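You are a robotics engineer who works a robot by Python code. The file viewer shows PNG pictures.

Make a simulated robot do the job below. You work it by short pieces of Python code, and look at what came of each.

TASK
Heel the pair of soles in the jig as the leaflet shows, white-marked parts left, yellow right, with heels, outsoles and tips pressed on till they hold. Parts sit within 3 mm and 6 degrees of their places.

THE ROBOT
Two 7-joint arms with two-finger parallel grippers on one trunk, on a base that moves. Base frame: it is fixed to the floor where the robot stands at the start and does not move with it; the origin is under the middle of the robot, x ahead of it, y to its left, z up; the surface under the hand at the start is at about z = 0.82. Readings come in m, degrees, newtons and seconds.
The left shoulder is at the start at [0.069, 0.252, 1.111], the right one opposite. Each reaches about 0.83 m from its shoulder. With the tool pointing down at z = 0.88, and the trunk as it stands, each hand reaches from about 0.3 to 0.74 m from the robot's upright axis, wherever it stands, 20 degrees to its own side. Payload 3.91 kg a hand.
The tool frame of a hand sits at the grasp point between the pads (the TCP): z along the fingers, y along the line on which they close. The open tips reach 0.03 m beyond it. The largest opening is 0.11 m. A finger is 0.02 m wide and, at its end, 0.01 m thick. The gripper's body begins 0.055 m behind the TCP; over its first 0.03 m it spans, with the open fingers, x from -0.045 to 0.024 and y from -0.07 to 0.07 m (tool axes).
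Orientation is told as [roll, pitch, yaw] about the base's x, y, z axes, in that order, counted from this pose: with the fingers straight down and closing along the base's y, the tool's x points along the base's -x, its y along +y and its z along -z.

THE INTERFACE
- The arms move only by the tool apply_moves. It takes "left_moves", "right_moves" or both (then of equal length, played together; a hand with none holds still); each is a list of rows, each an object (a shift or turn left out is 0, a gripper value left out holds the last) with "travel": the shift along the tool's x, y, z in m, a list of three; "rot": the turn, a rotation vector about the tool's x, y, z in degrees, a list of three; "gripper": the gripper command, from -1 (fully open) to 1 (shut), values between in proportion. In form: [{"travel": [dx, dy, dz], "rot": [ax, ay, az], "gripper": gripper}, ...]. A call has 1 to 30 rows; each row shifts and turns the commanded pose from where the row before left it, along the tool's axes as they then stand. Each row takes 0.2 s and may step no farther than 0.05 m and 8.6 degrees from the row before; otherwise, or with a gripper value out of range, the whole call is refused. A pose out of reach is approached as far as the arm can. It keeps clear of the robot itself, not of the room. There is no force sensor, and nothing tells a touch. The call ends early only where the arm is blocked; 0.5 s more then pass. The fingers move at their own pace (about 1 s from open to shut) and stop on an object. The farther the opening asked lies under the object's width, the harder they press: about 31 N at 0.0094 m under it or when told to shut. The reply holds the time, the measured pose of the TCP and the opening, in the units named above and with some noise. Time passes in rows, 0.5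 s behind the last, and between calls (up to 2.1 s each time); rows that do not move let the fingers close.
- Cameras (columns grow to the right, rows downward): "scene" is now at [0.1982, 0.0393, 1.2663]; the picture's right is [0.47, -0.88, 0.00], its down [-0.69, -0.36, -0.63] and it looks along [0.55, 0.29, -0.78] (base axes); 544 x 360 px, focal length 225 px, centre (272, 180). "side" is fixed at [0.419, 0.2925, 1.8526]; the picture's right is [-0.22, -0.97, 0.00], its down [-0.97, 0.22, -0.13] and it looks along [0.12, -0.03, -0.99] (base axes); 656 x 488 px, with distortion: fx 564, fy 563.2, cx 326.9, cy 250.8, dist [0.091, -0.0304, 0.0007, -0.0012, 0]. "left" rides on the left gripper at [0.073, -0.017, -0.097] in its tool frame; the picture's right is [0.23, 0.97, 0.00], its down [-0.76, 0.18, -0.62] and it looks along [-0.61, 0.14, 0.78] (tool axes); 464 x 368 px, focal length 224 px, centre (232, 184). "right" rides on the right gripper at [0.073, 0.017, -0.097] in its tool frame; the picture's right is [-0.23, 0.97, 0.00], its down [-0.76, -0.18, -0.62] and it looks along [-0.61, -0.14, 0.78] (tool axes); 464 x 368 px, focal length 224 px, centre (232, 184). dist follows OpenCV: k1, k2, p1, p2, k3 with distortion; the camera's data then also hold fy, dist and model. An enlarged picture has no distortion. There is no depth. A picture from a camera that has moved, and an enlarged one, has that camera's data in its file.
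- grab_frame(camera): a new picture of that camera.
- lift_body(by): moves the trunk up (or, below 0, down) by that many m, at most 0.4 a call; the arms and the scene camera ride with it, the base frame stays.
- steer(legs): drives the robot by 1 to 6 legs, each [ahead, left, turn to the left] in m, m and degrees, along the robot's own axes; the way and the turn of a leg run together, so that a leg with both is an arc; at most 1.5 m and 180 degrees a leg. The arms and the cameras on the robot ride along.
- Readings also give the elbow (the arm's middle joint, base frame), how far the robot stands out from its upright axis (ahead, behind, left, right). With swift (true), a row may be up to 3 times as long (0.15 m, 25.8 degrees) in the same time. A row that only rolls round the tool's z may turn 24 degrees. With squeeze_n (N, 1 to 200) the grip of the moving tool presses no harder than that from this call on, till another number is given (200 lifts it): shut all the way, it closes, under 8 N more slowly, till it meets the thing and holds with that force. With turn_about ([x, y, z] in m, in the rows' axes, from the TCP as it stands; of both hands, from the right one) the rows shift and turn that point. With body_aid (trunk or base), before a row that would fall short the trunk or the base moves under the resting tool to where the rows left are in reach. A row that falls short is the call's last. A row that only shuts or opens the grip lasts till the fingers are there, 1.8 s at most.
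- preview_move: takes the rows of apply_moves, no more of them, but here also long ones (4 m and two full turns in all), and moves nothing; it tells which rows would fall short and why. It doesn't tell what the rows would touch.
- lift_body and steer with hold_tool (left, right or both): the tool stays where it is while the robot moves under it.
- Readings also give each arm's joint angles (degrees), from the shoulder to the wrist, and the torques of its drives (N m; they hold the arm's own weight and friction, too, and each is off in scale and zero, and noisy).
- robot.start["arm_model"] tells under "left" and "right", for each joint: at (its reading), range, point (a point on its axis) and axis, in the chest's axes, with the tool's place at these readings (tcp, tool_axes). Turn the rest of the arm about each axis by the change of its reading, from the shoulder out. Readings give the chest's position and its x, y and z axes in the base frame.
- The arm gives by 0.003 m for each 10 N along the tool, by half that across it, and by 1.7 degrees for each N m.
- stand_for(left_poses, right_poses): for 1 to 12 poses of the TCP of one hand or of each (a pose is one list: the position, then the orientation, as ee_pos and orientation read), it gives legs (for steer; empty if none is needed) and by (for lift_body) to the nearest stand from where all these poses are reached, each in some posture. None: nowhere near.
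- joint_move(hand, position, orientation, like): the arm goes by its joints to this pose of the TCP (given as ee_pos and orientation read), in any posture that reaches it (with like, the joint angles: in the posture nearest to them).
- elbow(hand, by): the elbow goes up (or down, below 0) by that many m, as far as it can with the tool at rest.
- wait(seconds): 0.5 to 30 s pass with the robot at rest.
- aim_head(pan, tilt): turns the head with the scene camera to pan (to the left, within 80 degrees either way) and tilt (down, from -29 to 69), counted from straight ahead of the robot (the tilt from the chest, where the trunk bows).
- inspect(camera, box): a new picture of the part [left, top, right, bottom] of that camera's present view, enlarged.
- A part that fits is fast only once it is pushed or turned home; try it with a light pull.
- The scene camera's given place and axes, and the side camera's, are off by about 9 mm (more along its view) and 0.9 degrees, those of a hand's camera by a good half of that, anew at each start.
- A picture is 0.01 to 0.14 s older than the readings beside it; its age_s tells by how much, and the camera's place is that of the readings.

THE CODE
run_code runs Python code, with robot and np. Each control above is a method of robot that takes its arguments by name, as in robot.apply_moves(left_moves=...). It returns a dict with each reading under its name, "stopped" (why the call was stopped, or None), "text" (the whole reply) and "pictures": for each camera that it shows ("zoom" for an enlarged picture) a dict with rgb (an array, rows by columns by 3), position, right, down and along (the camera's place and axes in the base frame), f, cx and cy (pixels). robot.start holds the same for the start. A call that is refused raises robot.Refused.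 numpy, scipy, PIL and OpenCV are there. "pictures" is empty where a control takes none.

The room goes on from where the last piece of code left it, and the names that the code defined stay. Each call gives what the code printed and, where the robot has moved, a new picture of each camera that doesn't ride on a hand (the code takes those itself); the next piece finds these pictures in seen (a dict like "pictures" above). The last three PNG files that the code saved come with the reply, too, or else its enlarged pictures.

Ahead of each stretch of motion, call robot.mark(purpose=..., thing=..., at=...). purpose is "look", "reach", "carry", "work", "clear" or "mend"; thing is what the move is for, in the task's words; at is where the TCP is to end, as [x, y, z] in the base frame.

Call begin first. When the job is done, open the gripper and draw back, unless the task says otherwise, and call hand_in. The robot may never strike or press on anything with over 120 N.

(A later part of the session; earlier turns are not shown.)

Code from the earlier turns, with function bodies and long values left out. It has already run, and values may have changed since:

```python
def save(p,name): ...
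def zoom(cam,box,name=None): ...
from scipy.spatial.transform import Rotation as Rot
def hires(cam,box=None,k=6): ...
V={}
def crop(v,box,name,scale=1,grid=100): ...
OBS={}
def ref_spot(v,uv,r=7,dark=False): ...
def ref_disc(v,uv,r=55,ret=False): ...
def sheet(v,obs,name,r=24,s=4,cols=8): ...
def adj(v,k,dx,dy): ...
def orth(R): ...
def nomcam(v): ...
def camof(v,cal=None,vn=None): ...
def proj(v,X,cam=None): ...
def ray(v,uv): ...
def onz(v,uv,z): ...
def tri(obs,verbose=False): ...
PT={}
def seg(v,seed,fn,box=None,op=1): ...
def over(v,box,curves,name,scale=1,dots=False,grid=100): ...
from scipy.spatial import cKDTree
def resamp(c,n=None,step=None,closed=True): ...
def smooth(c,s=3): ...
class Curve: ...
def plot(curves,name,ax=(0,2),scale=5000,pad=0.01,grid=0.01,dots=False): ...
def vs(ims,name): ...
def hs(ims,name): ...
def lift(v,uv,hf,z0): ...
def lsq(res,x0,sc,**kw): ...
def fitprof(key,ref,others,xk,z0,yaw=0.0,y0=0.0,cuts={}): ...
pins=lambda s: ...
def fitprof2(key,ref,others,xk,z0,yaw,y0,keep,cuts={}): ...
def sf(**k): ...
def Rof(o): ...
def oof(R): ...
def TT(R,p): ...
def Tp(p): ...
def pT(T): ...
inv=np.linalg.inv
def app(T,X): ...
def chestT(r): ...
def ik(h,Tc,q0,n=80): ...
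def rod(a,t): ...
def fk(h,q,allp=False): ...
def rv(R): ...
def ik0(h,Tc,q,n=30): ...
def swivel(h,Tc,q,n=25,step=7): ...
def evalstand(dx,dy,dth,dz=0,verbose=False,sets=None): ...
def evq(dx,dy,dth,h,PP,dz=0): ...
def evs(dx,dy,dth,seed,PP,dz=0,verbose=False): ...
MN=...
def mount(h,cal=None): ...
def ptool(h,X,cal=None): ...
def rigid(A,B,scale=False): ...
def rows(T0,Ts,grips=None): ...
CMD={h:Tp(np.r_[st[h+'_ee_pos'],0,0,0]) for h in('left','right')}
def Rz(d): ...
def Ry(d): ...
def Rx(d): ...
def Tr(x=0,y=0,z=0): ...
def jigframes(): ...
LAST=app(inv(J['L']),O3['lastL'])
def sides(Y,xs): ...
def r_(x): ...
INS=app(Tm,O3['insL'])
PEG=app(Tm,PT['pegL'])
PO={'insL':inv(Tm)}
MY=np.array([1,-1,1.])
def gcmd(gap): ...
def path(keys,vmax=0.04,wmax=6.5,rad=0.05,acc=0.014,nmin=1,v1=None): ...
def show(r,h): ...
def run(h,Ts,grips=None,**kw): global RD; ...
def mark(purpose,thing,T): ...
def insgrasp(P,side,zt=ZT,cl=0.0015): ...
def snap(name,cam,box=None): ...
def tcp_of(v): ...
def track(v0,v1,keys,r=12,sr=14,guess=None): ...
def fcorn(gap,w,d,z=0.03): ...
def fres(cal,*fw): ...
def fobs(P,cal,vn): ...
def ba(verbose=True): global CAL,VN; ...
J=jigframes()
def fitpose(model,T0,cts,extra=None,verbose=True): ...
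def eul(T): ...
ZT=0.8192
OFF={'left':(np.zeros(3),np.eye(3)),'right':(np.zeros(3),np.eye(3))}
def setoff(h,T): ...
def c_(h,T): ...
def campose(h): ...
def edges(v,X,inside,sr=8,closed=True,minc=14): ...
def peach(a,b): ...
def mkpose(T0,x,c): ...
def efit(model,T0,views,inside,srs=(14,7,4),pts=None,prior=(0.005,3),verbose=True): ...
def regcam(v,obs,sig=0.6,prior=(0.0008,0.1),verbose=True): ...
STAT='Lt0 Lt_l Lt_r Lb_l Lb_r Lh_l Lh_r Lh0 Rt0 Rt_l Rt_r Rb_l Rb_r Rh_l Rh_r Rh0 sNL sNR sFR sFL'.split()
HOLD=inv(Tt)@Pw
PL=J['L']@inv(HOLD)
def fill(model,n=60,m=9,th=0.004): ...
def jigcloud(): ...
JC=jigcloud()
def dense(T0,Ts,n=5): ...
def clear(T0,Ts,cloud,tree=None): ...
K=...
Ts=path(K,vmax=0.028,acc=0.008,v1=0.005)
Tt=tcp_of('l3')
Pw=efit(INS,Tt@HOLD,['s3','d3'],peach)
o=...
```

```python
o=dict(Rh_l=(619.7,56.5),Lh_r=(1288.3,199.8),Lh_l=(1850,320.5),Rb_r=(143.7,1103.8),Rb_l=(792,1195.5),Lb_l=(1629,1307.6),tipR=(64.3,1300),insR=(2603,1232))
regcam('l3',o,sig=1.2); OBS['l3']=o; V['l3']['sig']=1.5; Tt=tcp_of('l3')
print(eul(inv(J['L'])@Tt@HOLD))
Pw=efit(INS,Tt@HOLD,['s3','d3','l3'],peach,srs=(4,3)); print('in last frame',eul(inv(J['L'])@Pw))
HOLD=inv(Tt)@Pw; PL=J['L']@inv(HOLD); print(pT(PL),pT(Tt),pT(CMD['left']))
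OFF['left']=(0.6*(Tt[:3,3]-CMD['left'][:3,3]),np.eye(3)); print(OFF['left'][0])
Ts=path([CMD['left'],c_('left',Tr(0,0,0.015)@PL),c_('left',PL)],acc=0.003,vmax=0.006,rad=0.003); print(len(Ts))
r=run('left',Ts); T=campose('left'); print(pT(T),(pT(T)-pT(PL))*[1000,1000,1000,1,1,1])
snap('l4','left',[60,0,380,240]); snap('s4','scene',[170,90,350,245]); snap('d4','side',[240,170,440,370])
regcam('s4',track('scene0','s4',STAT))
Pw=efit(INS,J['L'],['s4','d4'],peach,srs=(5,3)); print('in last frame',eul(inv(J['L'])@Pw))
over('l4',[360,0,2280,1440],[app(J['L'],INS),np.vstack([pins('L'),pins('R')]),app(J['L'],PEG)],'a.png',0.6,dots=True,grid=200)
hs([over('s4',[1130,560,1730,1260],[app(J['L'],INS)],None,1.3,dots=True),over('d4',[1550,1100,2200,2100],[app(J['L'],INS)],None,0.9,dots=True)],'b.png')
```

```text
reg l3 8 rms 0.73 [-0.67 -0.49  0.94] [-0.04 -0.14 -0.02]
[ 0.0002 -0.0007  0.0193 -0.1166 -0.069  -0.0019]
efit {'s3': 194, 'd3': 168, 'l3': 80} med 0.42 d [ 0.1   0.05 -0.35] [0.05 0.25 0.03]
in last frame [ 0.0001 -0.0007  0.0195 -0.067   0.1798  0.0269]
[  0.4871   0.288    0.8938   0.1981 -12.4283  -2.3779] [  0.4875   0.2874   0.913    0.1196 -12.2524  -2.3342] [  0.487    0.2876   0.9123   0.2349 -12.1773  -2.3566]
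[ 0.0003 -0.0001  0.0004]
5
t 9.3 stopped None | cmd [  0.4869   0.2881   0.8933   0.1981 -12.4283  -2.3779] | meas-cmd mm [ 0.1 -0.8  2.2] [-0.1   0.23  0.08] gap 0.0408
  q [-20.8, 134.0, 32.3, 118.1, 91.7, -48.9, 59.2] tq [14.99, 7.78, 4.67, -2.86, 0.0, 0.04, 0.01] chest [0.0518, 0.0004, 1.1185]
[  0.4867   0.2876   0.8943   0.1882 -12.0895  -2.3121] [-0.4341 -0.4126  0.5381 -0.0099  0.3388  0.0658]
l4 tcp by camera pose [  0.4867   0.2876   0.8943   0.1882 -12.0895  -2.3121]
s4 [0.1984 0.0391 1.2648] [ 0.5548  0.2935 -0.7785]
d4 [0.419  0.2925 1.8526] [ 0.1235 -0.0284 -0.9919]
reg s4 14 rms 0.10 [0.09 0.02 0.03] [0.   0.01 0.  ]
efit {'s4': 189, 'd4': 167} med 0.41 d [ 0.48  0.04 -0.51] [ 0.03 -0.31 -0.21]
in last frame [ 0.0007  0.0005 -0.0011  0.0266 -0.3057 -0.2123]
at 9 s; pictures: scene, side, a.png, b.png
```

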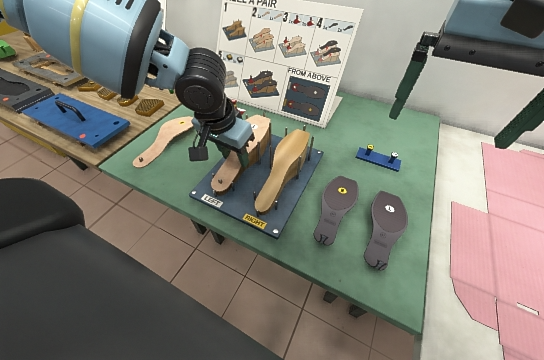

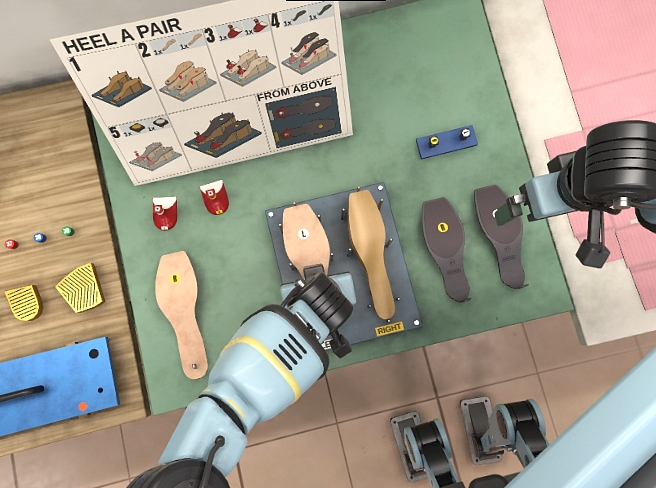

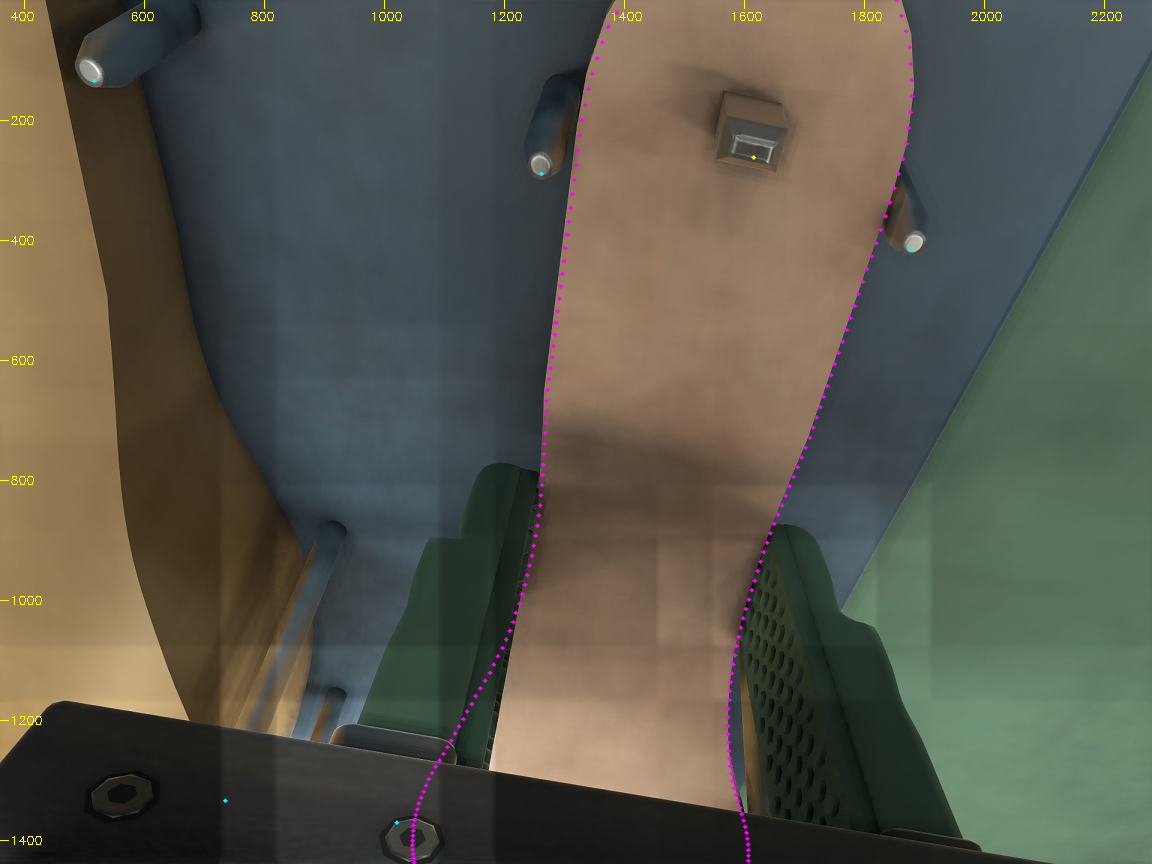

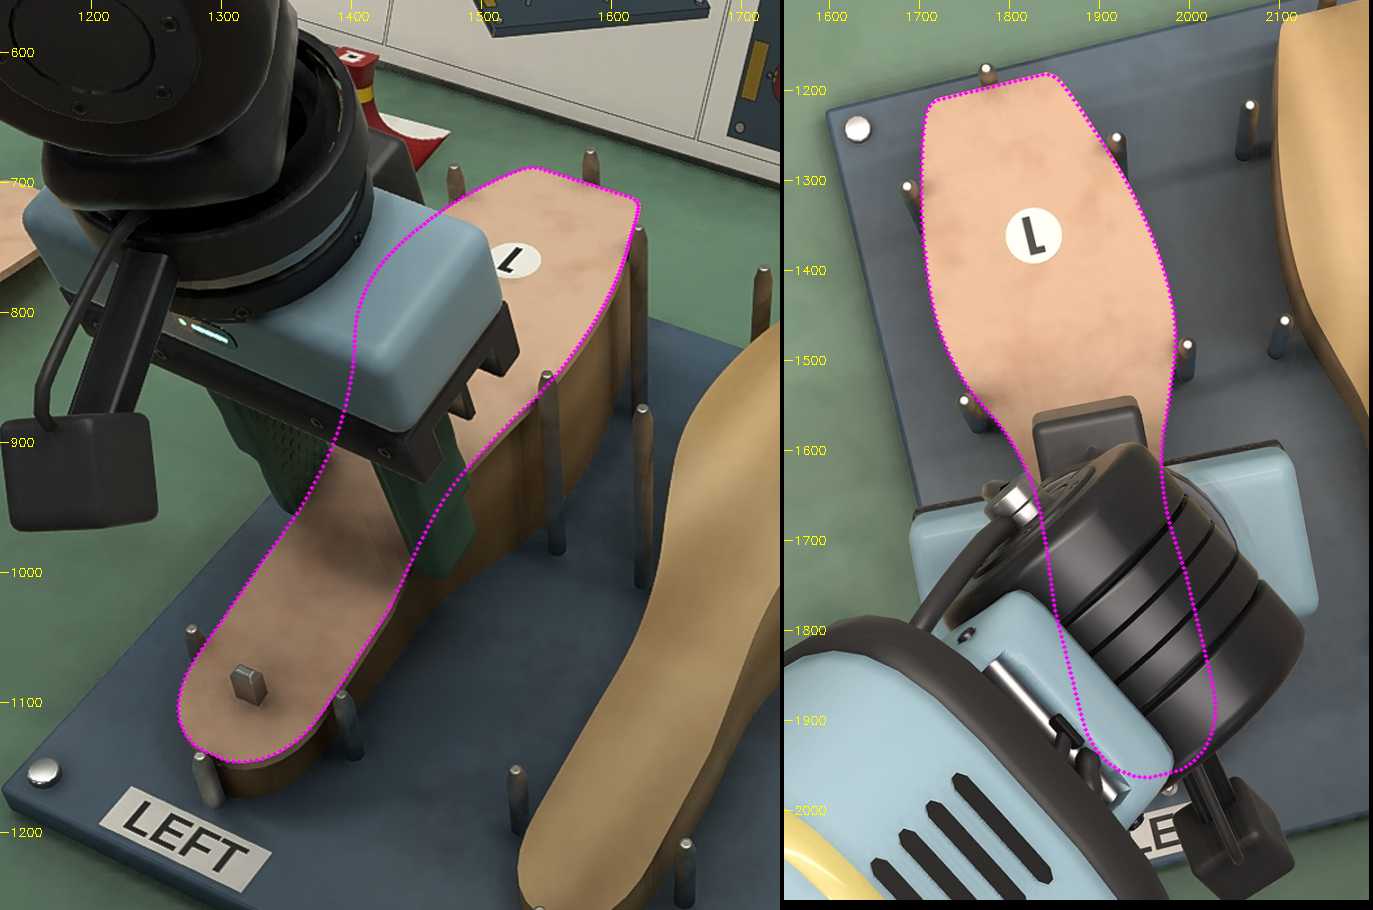

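```python
OFF['left']=(np.array([0.0002,0.0003,0.0004]),np.eye(3))
G=insgrasp(PO['insR'],'R',ZT,0.0018); print(pT(G))
C0=CMD['left']
mark('clear','white-marked insole',Tr(0,0,0.05)@C0)
r=run('left',[C0],[gcmd(0.062)])
K=[C0,C0@Tr(0,0,-0.06),c_('left',Tr(0,-0.02,0.095)@G),c_('left',Tr(0,0,0.035)@G),c_('left',G)]
K=[C0,C0@Tr(0,0,-0.06),c_('left',Tr(0,0,0.085)@G),c_('left',G)]
Ts=path(K,vmax=0.04,acc=0.011,v1=0.006,rad=[0.035,0.06])
FC=np.array([[x,y,z] for x in(-.01,0,.01) for y in(-.045,-.038,-.031,.031,.038,.045) for z in(0.03,0.02,0.01,0,-0.02)])
print(len(Ts),clear(C0,Ts,FC))
mark('reach','yellow-marked insole',G)
r=run('left',Ts); T=campose('left'); print(pT(T),(pT(T)-pT(G))*[1000,1000,1000,1,1,1])
if np.abs(T[:3,3]-G[:3,3]).max()<0.003:
    r=run('left',[CMD['left']],[1.0])
    snap('l5','left',[60,0,380,240]); snap('s5','scene',[115,95,340,245]); snap('d5','side',[140,170,440,400])
    regcam('s5',track('scene0','s5',STAT))
    o=track('side0','d5',STAT); print(np.mean([np.array(o[k])-OBS['side0'][k] for k in o],0),np.std([np.array(o[k])-OBS['side0'][k] for k in o],0))
    PLw=efit(INS,J['L'],['s5','d5'],peach,srs=(5,3)); print('L in last frame',eul(inv(J['L'])@PLw))
    Pw=efit(INS*MY,PO['insR'],['s5','d5'],peach); print(eul(Pw))
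    over('l5',[360,0,2280,1440],[app(Pw,INS*MY),app(Pw,PEG*MY)],'a.png',0.6,dots=True,grid=200)
    over('s5',[750,600,1730,1260],[app(Pw,INS*MY),app(PLw,INS)],'b.png',1.4,dots=True)
```

```text
[0.4706 0.5336 0.851  0.     0.     4.309 ]
t 10.1 stopped None | cmd [  0.4869   0.2881   0.8933   0.1981 -12.4283  -2.3779] | meas-cmd mm [-0.2  0.2 -0.9] [ 0.3  -0.17  0.08] gap 0.062
  q [-20.7, 134.1, 32.0, 118.5, 90.7, -48.7, 60.1] tq [15.63, 6.26, 5.18, -2.68, -0.1, 0.13, 0.05] chest [0.052, 0.0006, 1.1185]
14 [ 14.1  14.5  24.1  42.3  45.8  50.8  71.  102.4 135.8 160.6 171.5 174.  174.1 174.1]
t 13.4 stopped None | cmd [0.4704 0.5333 0.8506 0.     0.     4.309 ] | meas-cmd mm [ 0.1 -0.8 -0.8] [-0.2  -0.2   0.19] gap 0.062
  q [-20.9, 112.8, 23.1, 90.3, 106.3, -61.6, 14.8] tq [12.97, 13.75, 5.39, -3.25, 0.09, -0.05, -0.03] chest [0.0521, 0.0006, 1.1181]
[ 0.4703  0.5337  0.8496 -0.1027 -0.063   4.5278] [-0.3784  0.1339 -1.35   -0.1027 -0.063   0.2188]
t 14.4 stopped None | cmd [0.4704 0.5333 0.8506 0.     0.     4.309 ] | meas-cmd mm [-0.  -0.4 -0.8] [-0.1  -0.1   0.19] gap 0.0409
  q [-20.9, 112.8, 23.1, 90.2, 106.3, -61.7, 14.7] tq [13.27, 14.43, 5.67, -3.08, 0.06, -0.03, 0.0] chest [0.0521, 0.0006, 1.1181]
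l5 tcp by camera pose [ 0.4702  0.5341  0.8497 -0.0851 -0.0328  4.5254]
s5 [0.1988 0.0393 1.2644] [ 0.5547  0.2934 -0.7786]
d5 [0.419  0.2925 1.8526] [ 0.1235 -0.0284 -0.9919]
reg s5 16 rms 0.18 [ 0.02 -0.15 -0.01] [0.01 0.01 0.  ]
[-0.0835 -0.0737] [0.1188 0.1356]
efit {'s5': 295, 'd5': 300} med 0.43 d [-0.27 -0.21 -0.48] [0.53 0.   0.12]
L in last frame [-0.0003 -0.     -0.0005  0.5287  0.0016  0.1217]
efit {'s5': 231, 'd5': 181} med 0.22 d [ 0.09 -0.71  0.31] [0.08 0.04 0.48]
[ 0.3751  0.5301  0.8101  0.2382 12.2258  1.1958]
at 14 s; pictures: scene, side, a.png, b.png
```

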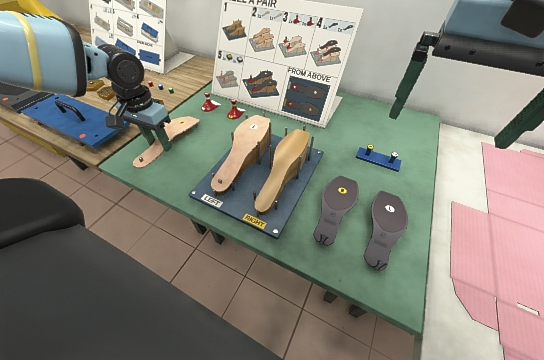

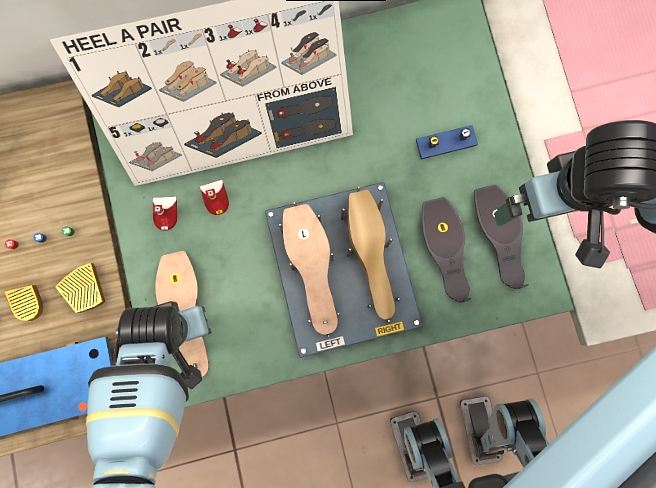

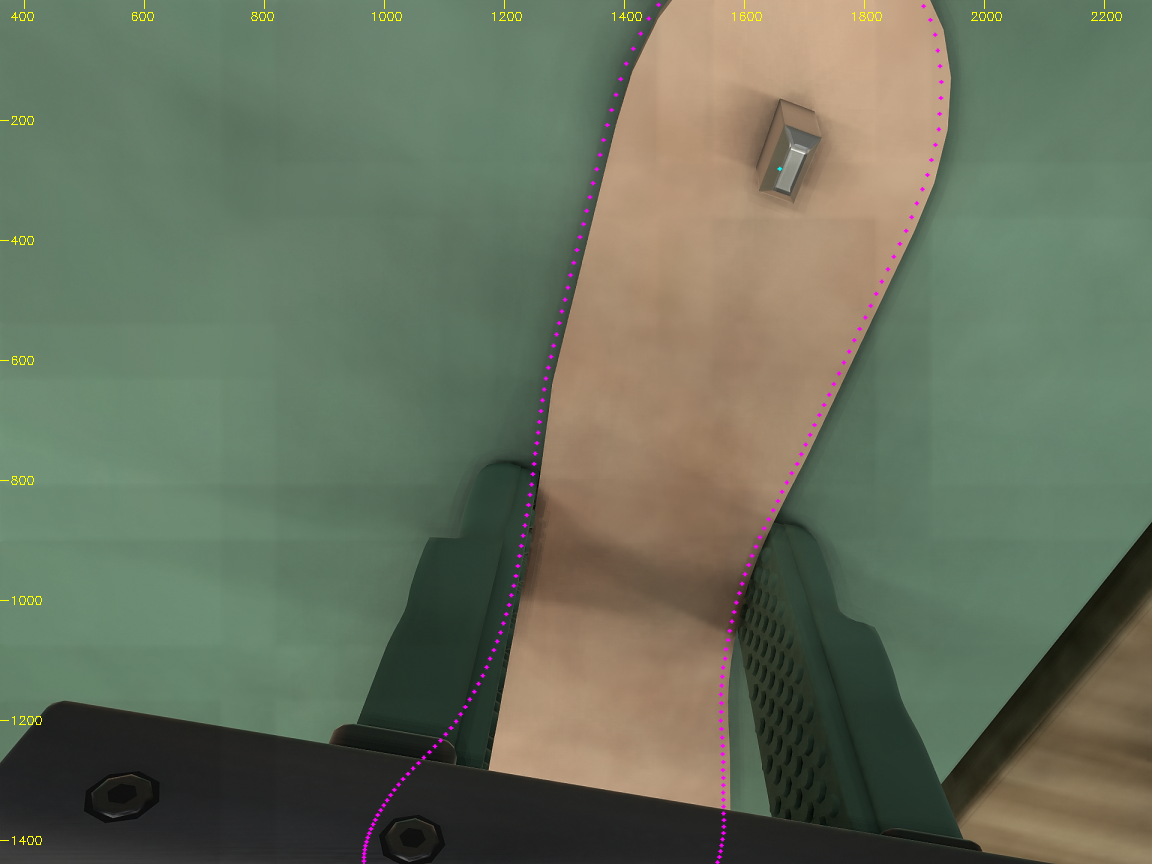

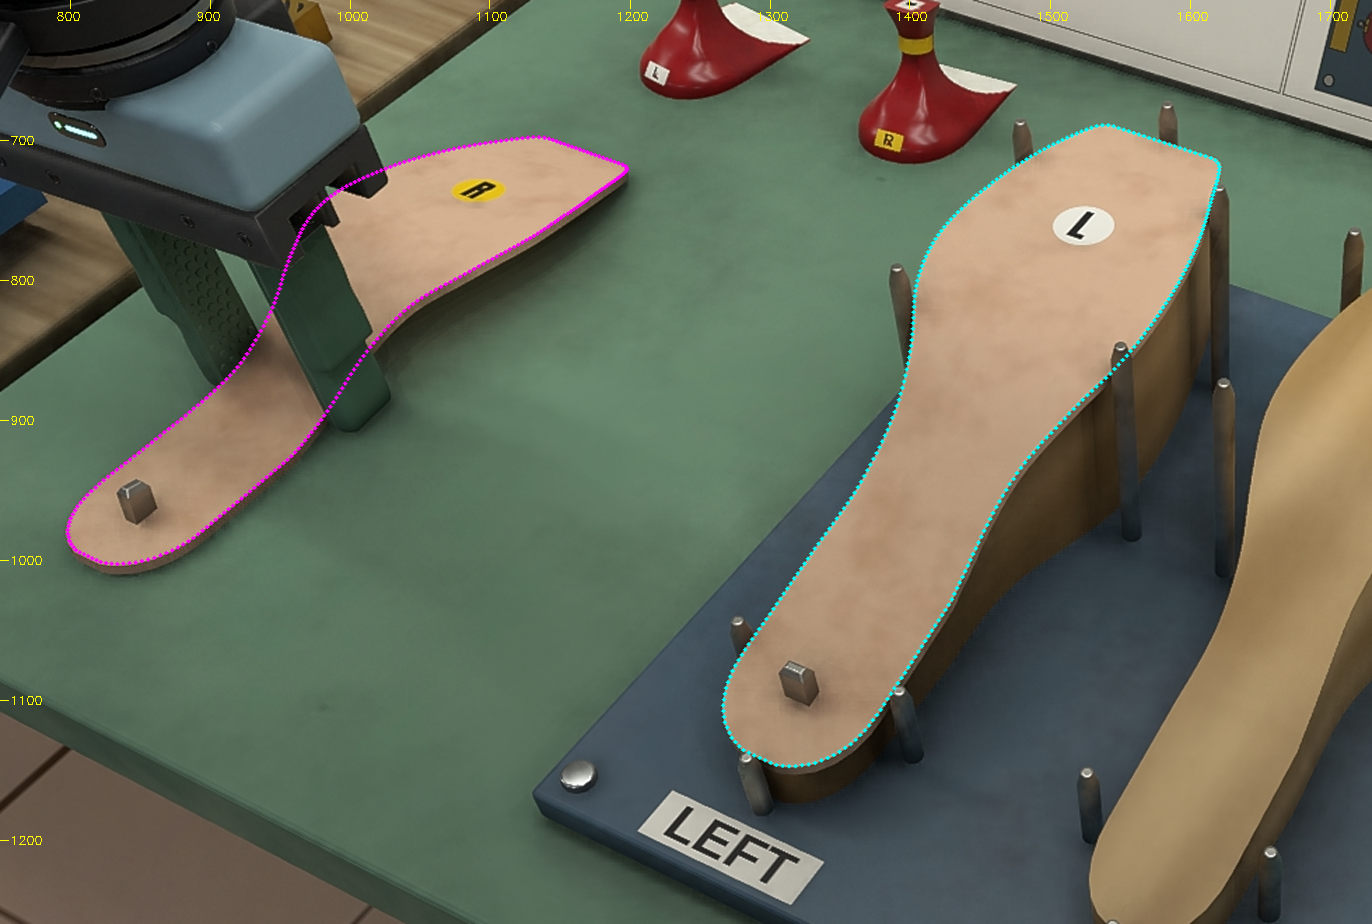

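```python
PO['insL']=PLw
P2=efit(INS*MY,Pw,['l5'],peach,srs=(14,6,3),prior=(0.002,0.03))
HOLD=inv(tcp_of('l5'))@P2; print(eul(HOLD))
PL=J['R']@inv(HOLD); print(pT(PL))
OFF['left']=(np.array([0.0003,0.0,0.0004]),np.eye(3))
C0=CMD['left']
K=[C0,Tr(0.004,0,0.075)@C0@TT(Ry(-4),[0,0,0]),c_('left',Tr(0,0.17,0.055)@PL),c_('left',Tr(0,0,0.055)@PL),c_('left',Tr(0,0,0.019)@PL)]
Ts=path(K,vmax=0.034,acc=0.009,v1=0.005)
print(len(Ts),clear(C0,Ts,np.vstack([app(HOLD,fill(INS*MY)),FC])))
print(robot.preview_move(left_moves=rows(C0,Ts))['text'])
mark('carry','yellow-marked insole',PL)
r=run('left',Ts)
snap('l6','left',[0,0,464,240]); snap('s6','scene',[170,90,400,245]); snap('d6','side',[240,120,480,370])
regcam('s6',track('scene0','s6',STAT+['tipL','tipR']))
Tt=tcp_of('l6'); Pw=efit(INS*MY,Tt@HOLD,['s6','d6'],peach,srs=(7,4)); print('in last frame',eul(inv(J['R'])@Pw),eul(inv(J['R'])@Tt@HOLD))
over('l6',[0,0,2784,1440],[app(Pw,INS*MY),np.vstack([pins('L'),pins('R')]),app(Pw,PEG*MY)],'a.png',0.6,dots=True,grid=200)
hs([over('s6',[1350,660,1950,1360],[app(Pw,INS*MY)],None,1.3,dots=True),over('d6',[1900,1000,2550,2000],[app(Pw,INS*MY)],None,0.9,dots=True)],'b.png')
```

```text
efit {'l5': 100} med 0.17 d [-0.31  1.3  -0.11] [-0.   0.   0.1]
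[   0.0954    0.0047    0.0396 -179.6579  -12.2633 -176.7911]
[  0.4882   0.1795   0.8934  -1.0466 -12.224    4.1098]
18 [174.  173.6 171.2 153.4 122.7  90.9  60.8  36.8  32.1  33.5  32.7  33.1  33.8  33.8  25.8  16.    9.    6.1]
every row is in reach
t 18.5 stopped None | cmd [  0.4879   0.1795   0.912   -1.0466 -12.224    4.1098] | meas-cmd mm [ 1.9  0.3 -0.4] [-0.25 -0.08  0.19] gap 0.0409
  q [-38.8, 140.1, 60.7, 116.9, 86.5, -65.8, 79.9] tq [16.42, 2.77, 5.82, -2.37, -0.16, 0.13, 0.02] chest [0.0519, -0.0011, 1.1199]
l6 tcp by camera pose [  0.4911   0.1798   0.9127  -1.1609 -12.2496   4.2037]
s6 [0.1982 0.0393 1.2662] [ 0.5548  0.2934 -0.7785]
d6 [0.419  0.2925 1.8526] [ 0.1235 -0.0284 -0.9919]
reg s6 9 rms 0.18 [ 0.38 -0.09 -0.52] [-0.    0.03  0.01]
efit {'s6': 144, 'd6': 157} med 0.38 d [-0.83 -0.38 -1.7 ] [-0.16 -0.49 -0.32]
in last frame [ 0.0025  0.0002  0.0166 -0.2727 -0.519  -0.2484] [ 0.003   0.0001  0.0193 -0.11   -0.0321  0.0697]
at 18 s; pictures: scene, side, a.png, b.png
```

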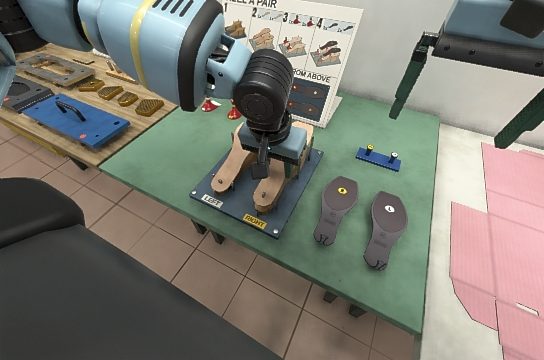

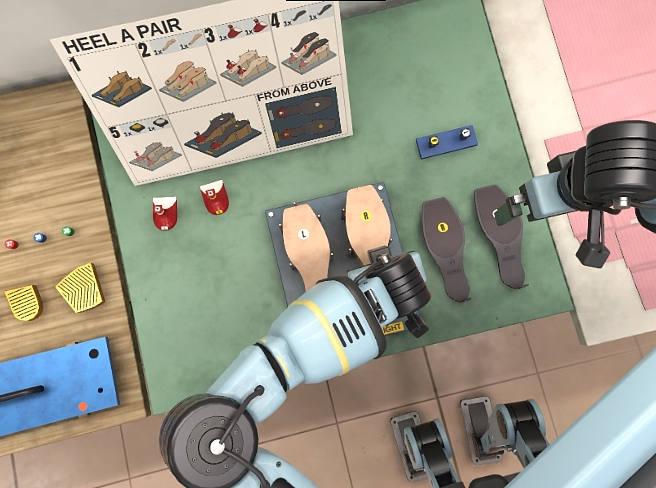

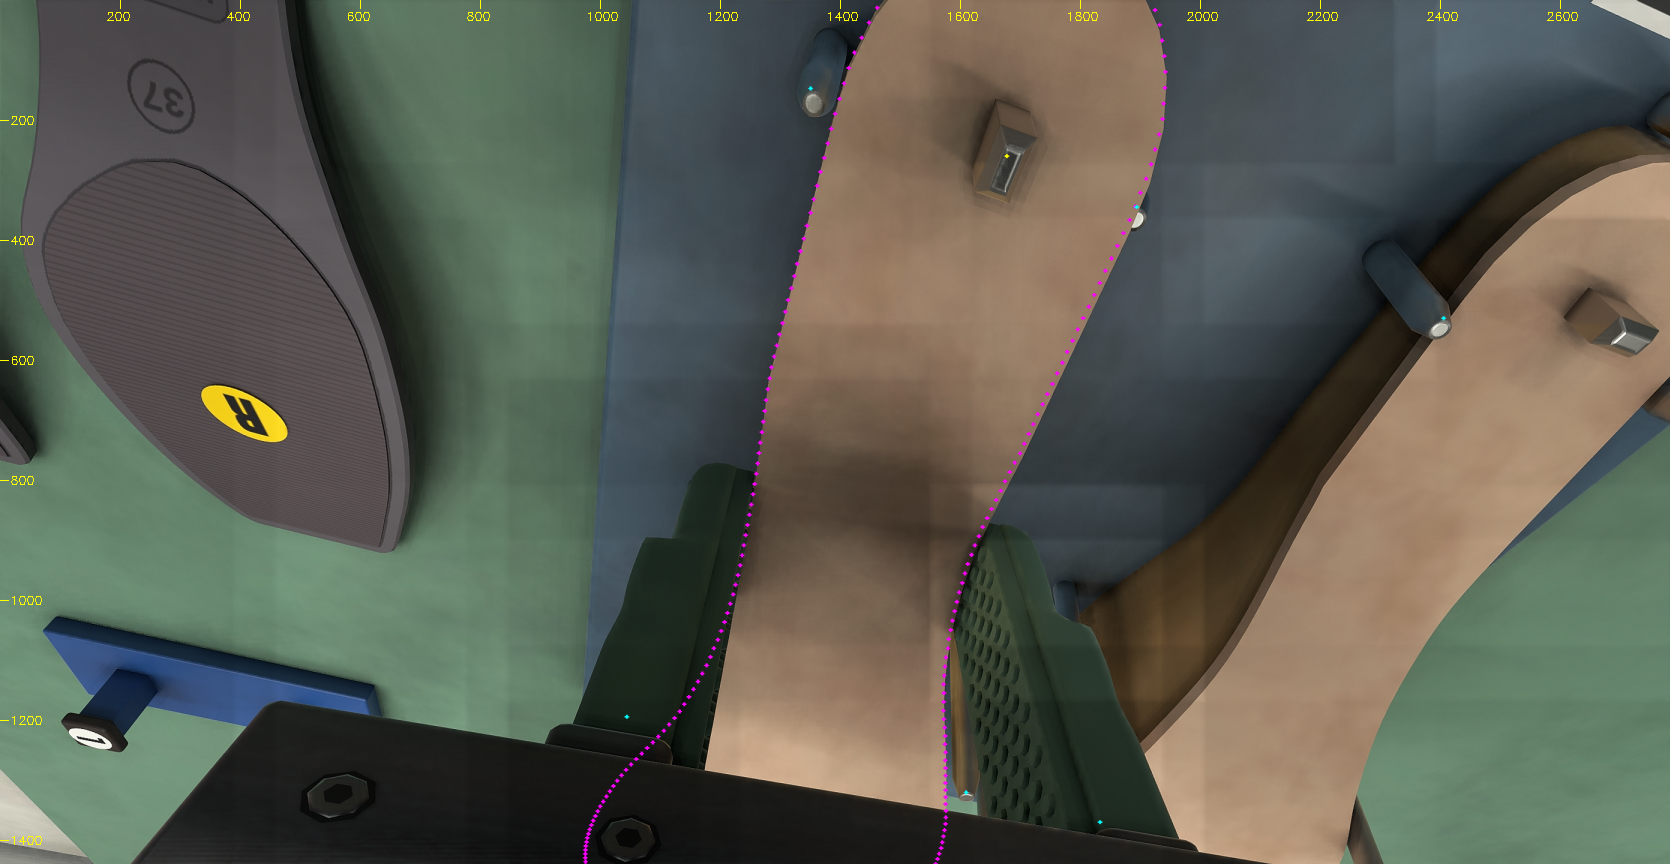

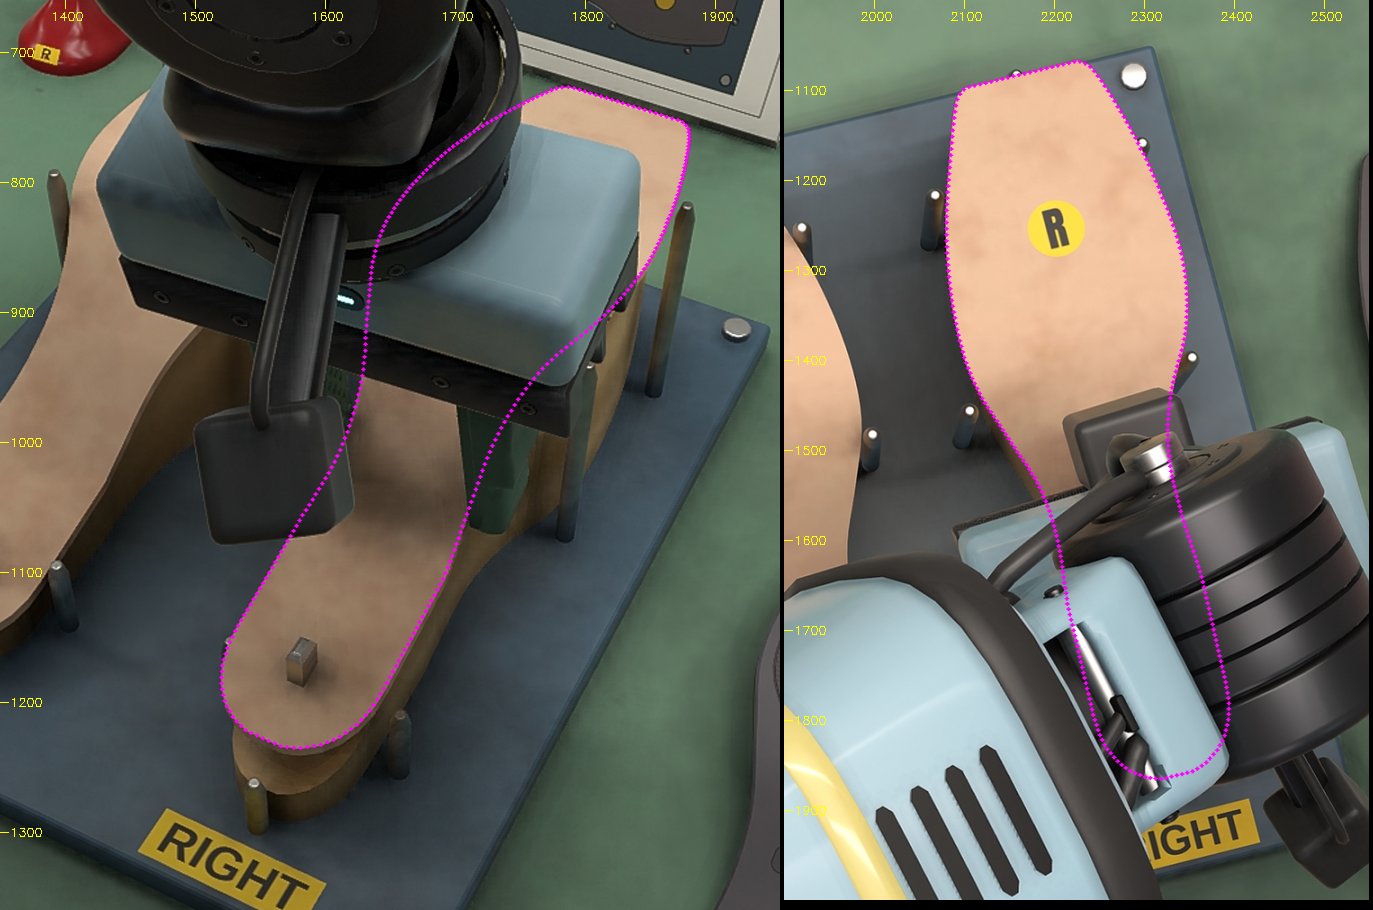

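```python
o=dict(Rh_r=(1356,171),Rh_l=(1890,364),Lh_r=(2398,548),Rb_l=(1610,1327),outR=(407,688),outR37=(268,160),tipL=(151,1231))
sheet('l6',o,'a.png',r=60,s=3,cols=4)
regcam('l6',o,sig=1.5,prior=(0.0015,0.15)); print(pT(tcp_of('l6')))
print({k:np.round(proj('l6',PT[k])-o[k],1).tolist() for k in o})
def efit(model,T0,views,inside,srs=(14,7,4),pts=None,prior=(0.005,3),verbose=True,eo=0.0002):
    c=model.mean(0); x=np.zeros(6+len(views))
    for sr in srs:
        X=app(mkpose(T0,x,c),model); E={v:edges(v,X,inside,sr*(1.8 if V[v]['cam'] in MN else 1)) for v in views}
        def res(x):
            T=mkpose(T0,x,c); X=app(T,model); r=[((proj(v,X[E[v][0]])-E[v][1])*E[v][2]).sum(1)/(2 if V[v]['cam'] in MN else 1)+x[6+i]*1000 for i,v in enumerate(views) if len(E[v][0])]
            for v,m,uv in (pts or []): r.append((proj(v,app(T,m))-uv)*2)
            r.append(x[:3]/prior[0]); r.append(np.degrees(x[3:6])/prior[1]); r.append(x[6:]/eo)
            return np.concatenate(r)
        sc=[1e-3]*3+[.01]*3+[1e-3]*len(views)
        s=lsq(res,x,sc,loss='soft_l1'); s=lsq(res,s.x,sc,loss='cauchy',f_scale=0.7); x=s.x
    if verbose: print('efit',{v:len(E[v][0]) for v in views},'med %.2f'%np.median(np.abs(s.fun)),'d',np.round(x[:3]*1000,2),np.round(np.degrees(x[3:6]),2),'eo',np.round(x[6:]*1000,2))
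    return mkpose(T0,x,c)
Tt=tcp_of('l6'); print(eul(inv(J['R'])@Tt@HOLD))
Pw=efit(INS*MY,Tt@HOLD,['s6','d6'],peach,srs=(7,4)); print('in last frame',eul(inv(J['R'])@Pw))
PLw=efit(INS,J['L'],['s5','d5'],peach,srs=(5,3)); print('L in last frame',eul(inv(J['L'])@PLw))
```

```text
reg l6 7 rms 0.69 [-1.66 -0.35  0.55] [-0.2   0.01  0.  ]
[  0.4895   0.1792   0.9131  -1.3625 -12.2202   4.2513]
{'Rh_r': [-0.5, -0.3], 'Rh_l': [1.3, 0.8], 'Lh_r': [-0.1, -0.5], 'Rb_l': [-0.4, -0.9], 'outR': [0.3, 1.5], 'outR37': [-0.2, 0.1], 'tipL': [-0.5, -0.4]}
[ 0.0013 -0.0008  0.0197 -0.3085 -0.0145  0.0747]
efit {'s6': 145, 'd6': 156} med 0.10 d [ 0.61  0.06 -1.52] [-0.3  -0.03 -0.15] eo [0.76 0.68]
in last frame [ 0.0019 -0.0007  0.0181 -0.6053 -0.0447 -0.0789]
efit {'s5': 296, 'd5': 300} med 0.14 d [-0.06 -0.23 -0.53] [-0.16  0.1  -0.06] eo [0.65 0.65]
L in last frame [-0.0001 -0.0002 -0.0003 -0.1604  0.1038 -0.065 ]
at 18 s; pictures: a.png
```

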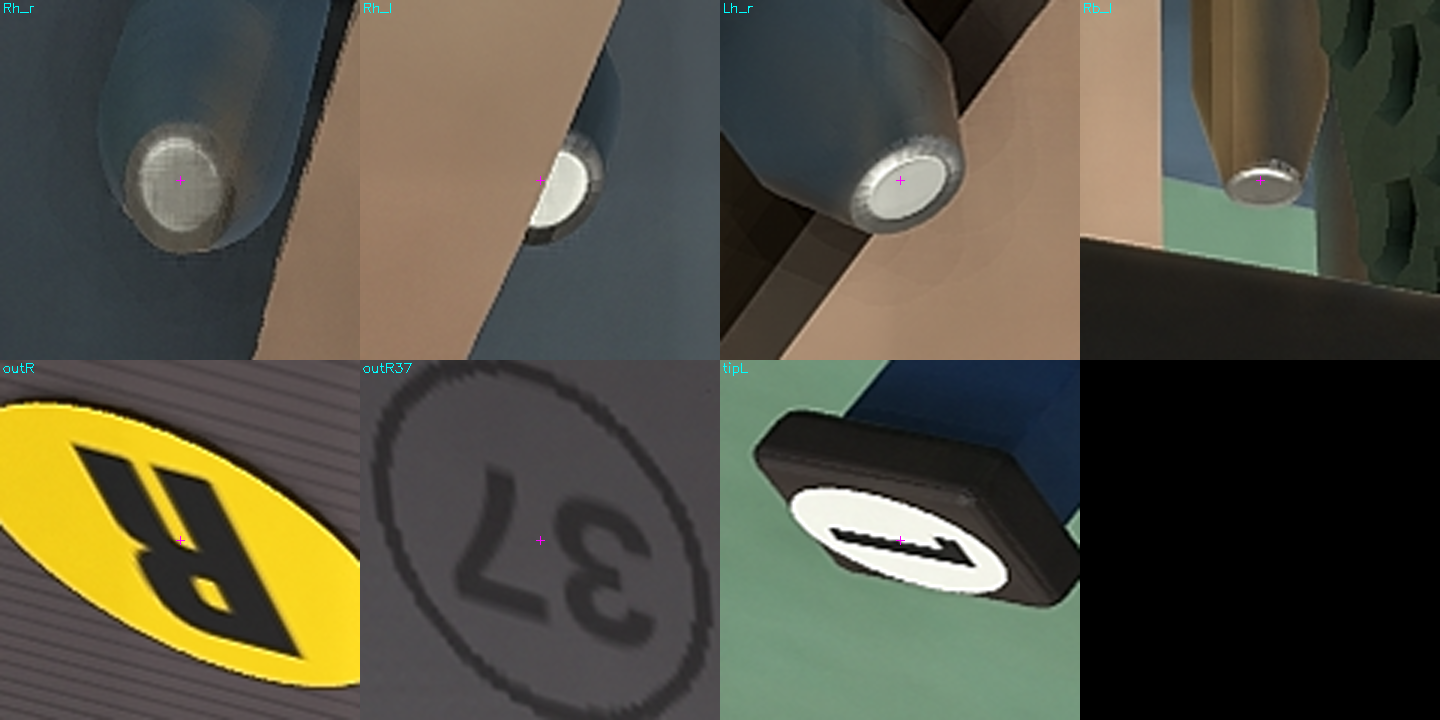

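```python
def inflate(M,d):
    t=np.roll(M,-2,0)-np.roll(M,2,0); t=t[:,:2]/np.linalg.norm(t[:,:2],axis=1,keepdims=True); n=np.c_[t[:,1],-t[:,0]]
    if ((M[:,:2]-M[:,:2].mean(0))*n).sum()<0: n=-n
    return M+np.c_[n*d,np.zeros(len(M))]
INS=inflate(INS,0.0002); MODEL={'insL':INS,'insR':INS*MY}
P5=efit(INS*MY,PO['insR'],['s5','d5'],peach); P2=efit(INS*MY,P5,['l5'],peach,srs=(14,6,3),prior=(0.002,0.03)); HOLD=inv(tcp_of('l5'))@P2
print(eul(inv(J['R'])@Tt@HOLD))
Pw=efit(INS*MY,Tt@HOLD,['s6','d6','l6'],peach,srs=(5,3)); print('in last frame',eul(inv(J['R'])@Pw))
HOLD=inv(Tt)@Pw; PL=J['R']@inv(HOLD); print(pT(PL),pT(Tt),pT(CMD['left']))
OFF['left']=(Tt[:3,3]-CMD['left'][:3,3]-[0,0,0.0003],Tt[:3,:3]@CMD['left'][:3,:3].T); print(OFF['left'][0])
Ts=path([CMD['left'],c_('left',Tr(0,0,0.0155)@PL),c_('left',PL)],acc=0.0025,vmax=0.006,rad=0.002); print(len(Ts))
r=run('left',Ts); T=campose('left'); print(pT(T),(pT(T)-pT(PL))*[1000,1000,1000,1,1,1])
snap('s7','scene',[170,90,400,245]); snap('d7','side',[240,120,480,370])
regcam('s7',track('scene0','s7',STAT+['tipL','tipR','outR','outL']))
Pw=efit(INS*MY,J['R'],['s7','d7'],peach,srs=(5,3)); print('in last frame',eul(inv(J['R'])@Pw))
hs([over('s7',[1350,660,1950,1360],[app(J['R'],INS*MY)],None,1.3,dots=True),over('d7',[1900,1000,2550,2000],[app(J['R'],INS*MY)],None,0.9,dots=True)],'b.png')
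```

```text
efit {'s5': 231, 'd5': 181} med 0.14 d [-0.03 -0.59  0.17] [-0.47 -0.01  0.24] eo [ 0.24 -0.01]
efit {'l5': 100} med 0.20 d [ 0.13  1.18 -0.64] [-0.   -0.    0.01] eo [-0.06]
[ 0.0016 -0.0006  0.0189 -0.8605 -0.0722 -0.2451]
efit {'s6': 143, 'd6': 156, 'l6': 78} med 0.17 d [ 0.27  0.12 -0.77] [0.5  0.   0.19] eo [0.16 0.01 0.55]
in last frame [ 0.0019 -0.0005  0.0182 -0.3654 -0.0691 -0.0531]
[  0.4876   0.1793   0.8949  -0.9851 -12.1736   4.2248] [  0.4895   0.1792   0.9131  -1.3625 -12.2202   4.2513] [  0.4879   0.1795   0.912   -1.0466 -12.224    4.1098]
[ 0.0015 -0.0003  0.0008]
6
t 20.0 stopped None | cmd [  0.4861   0.1797   0.894   -0.6692 -12.1773   4.0836] | meas-cmd mm [ 0.7  0.3 -0.9] [-0.23 -0.02  0.02] gap 0.0409
  q [-40.3, 140.8, 59.1, 117.1, 84.1, -64.5, 81.6] tq [16.39, 2.93, 5.49, -1.32, -0.03, 0.09, 0.04] chest [0.0519, -0.0012, 1.1197]
[  0.4872   0.1784   0.8928  -0.8808 -12.1684   4.2884] [-0.3857 -0.8974 -2.0527  0.1043  0.0052  0.0635]
s7 [0.1983 0.0393 1.2659] [ 0.5547  0.2934 -0.7786]
d7 [0.419  0.2925 1.8526] [ 0.1235 -0.0284 -0.9919]
reg s7 13 rms 0.16 [ 0.34 -0.15 -0.05] [0.01 0.02 0.01]
efit {'s7': 123, 'd7': 158} med 0.10 d [-0.81 -0.28 -0.5 ] [-0.11  0.04 -0.04] eo [ 0.21 -0.05]
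in last frame [-0.0008 -0.0003 -0.0004 -0.11    0.0369 -0.043 ]
at 20 s; pictures: scene, side, b.png
```

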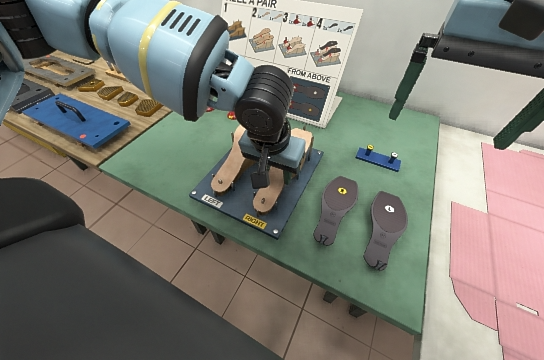

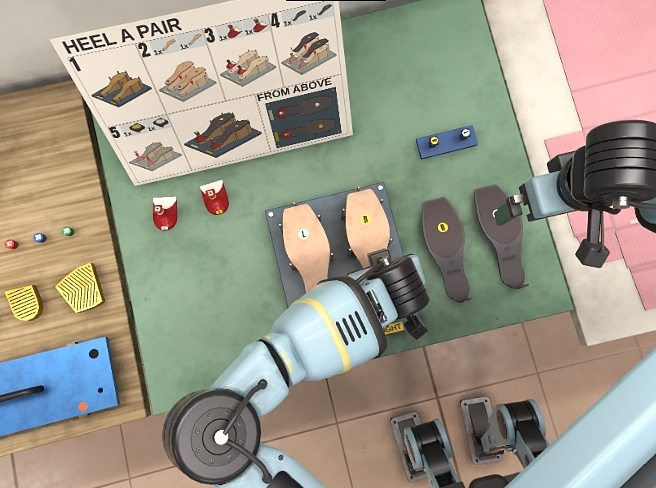

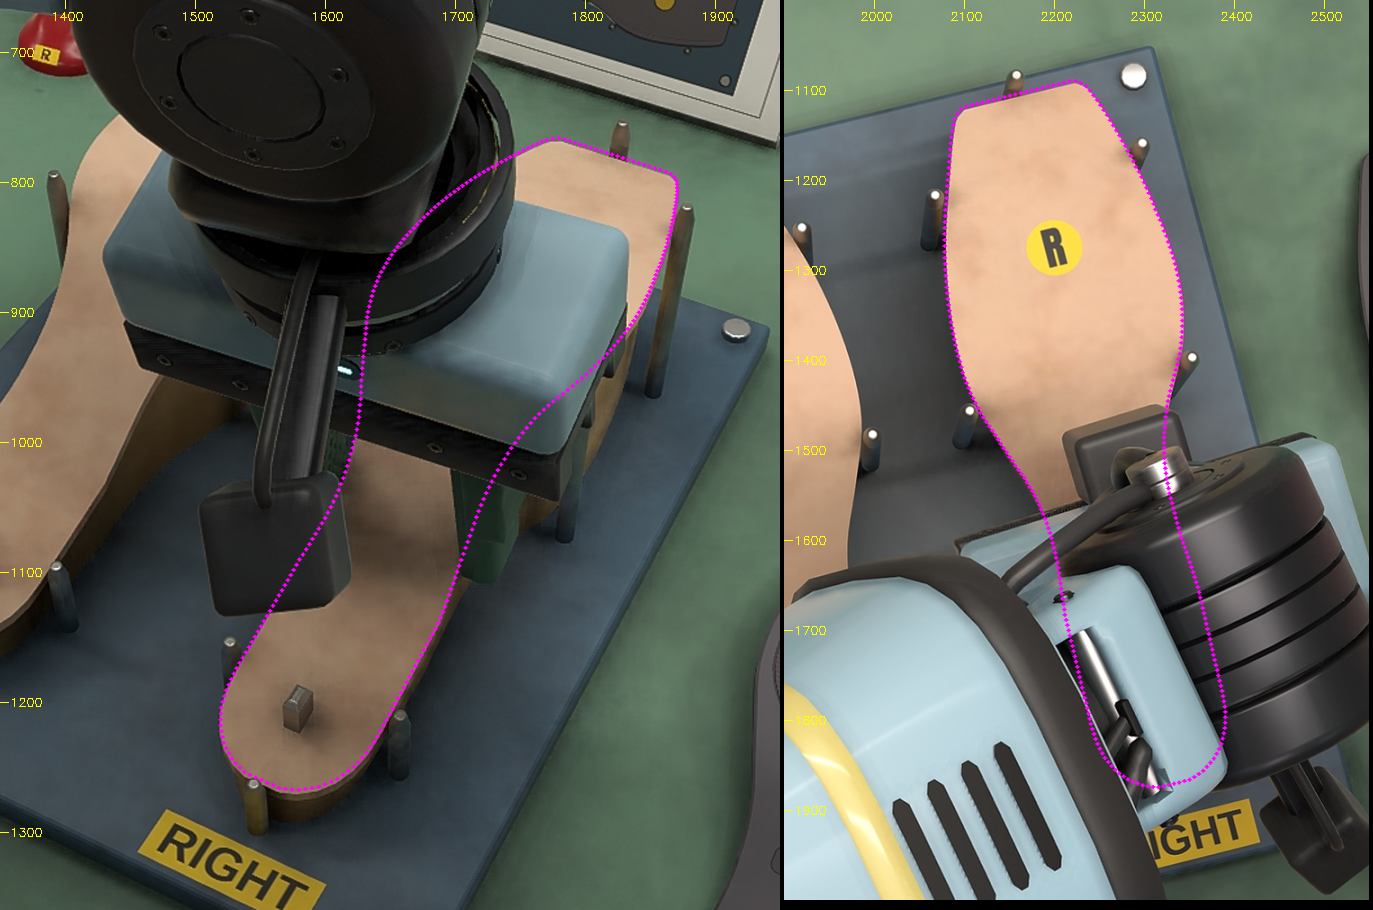

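```python
hs([crop('scene0',[1195,545,1340,685],None,6,20),crop('scene0',[1350,585,1490,730],None,6,20)],'a.png')
hs([crop('left0',[1405,1150,1550,1305],None,6,20),crop('left0',[1220,1125,1350,1280],None,6,20)],'b.png')
```

```text
at 20 s; pictures: a.png, b.png
```

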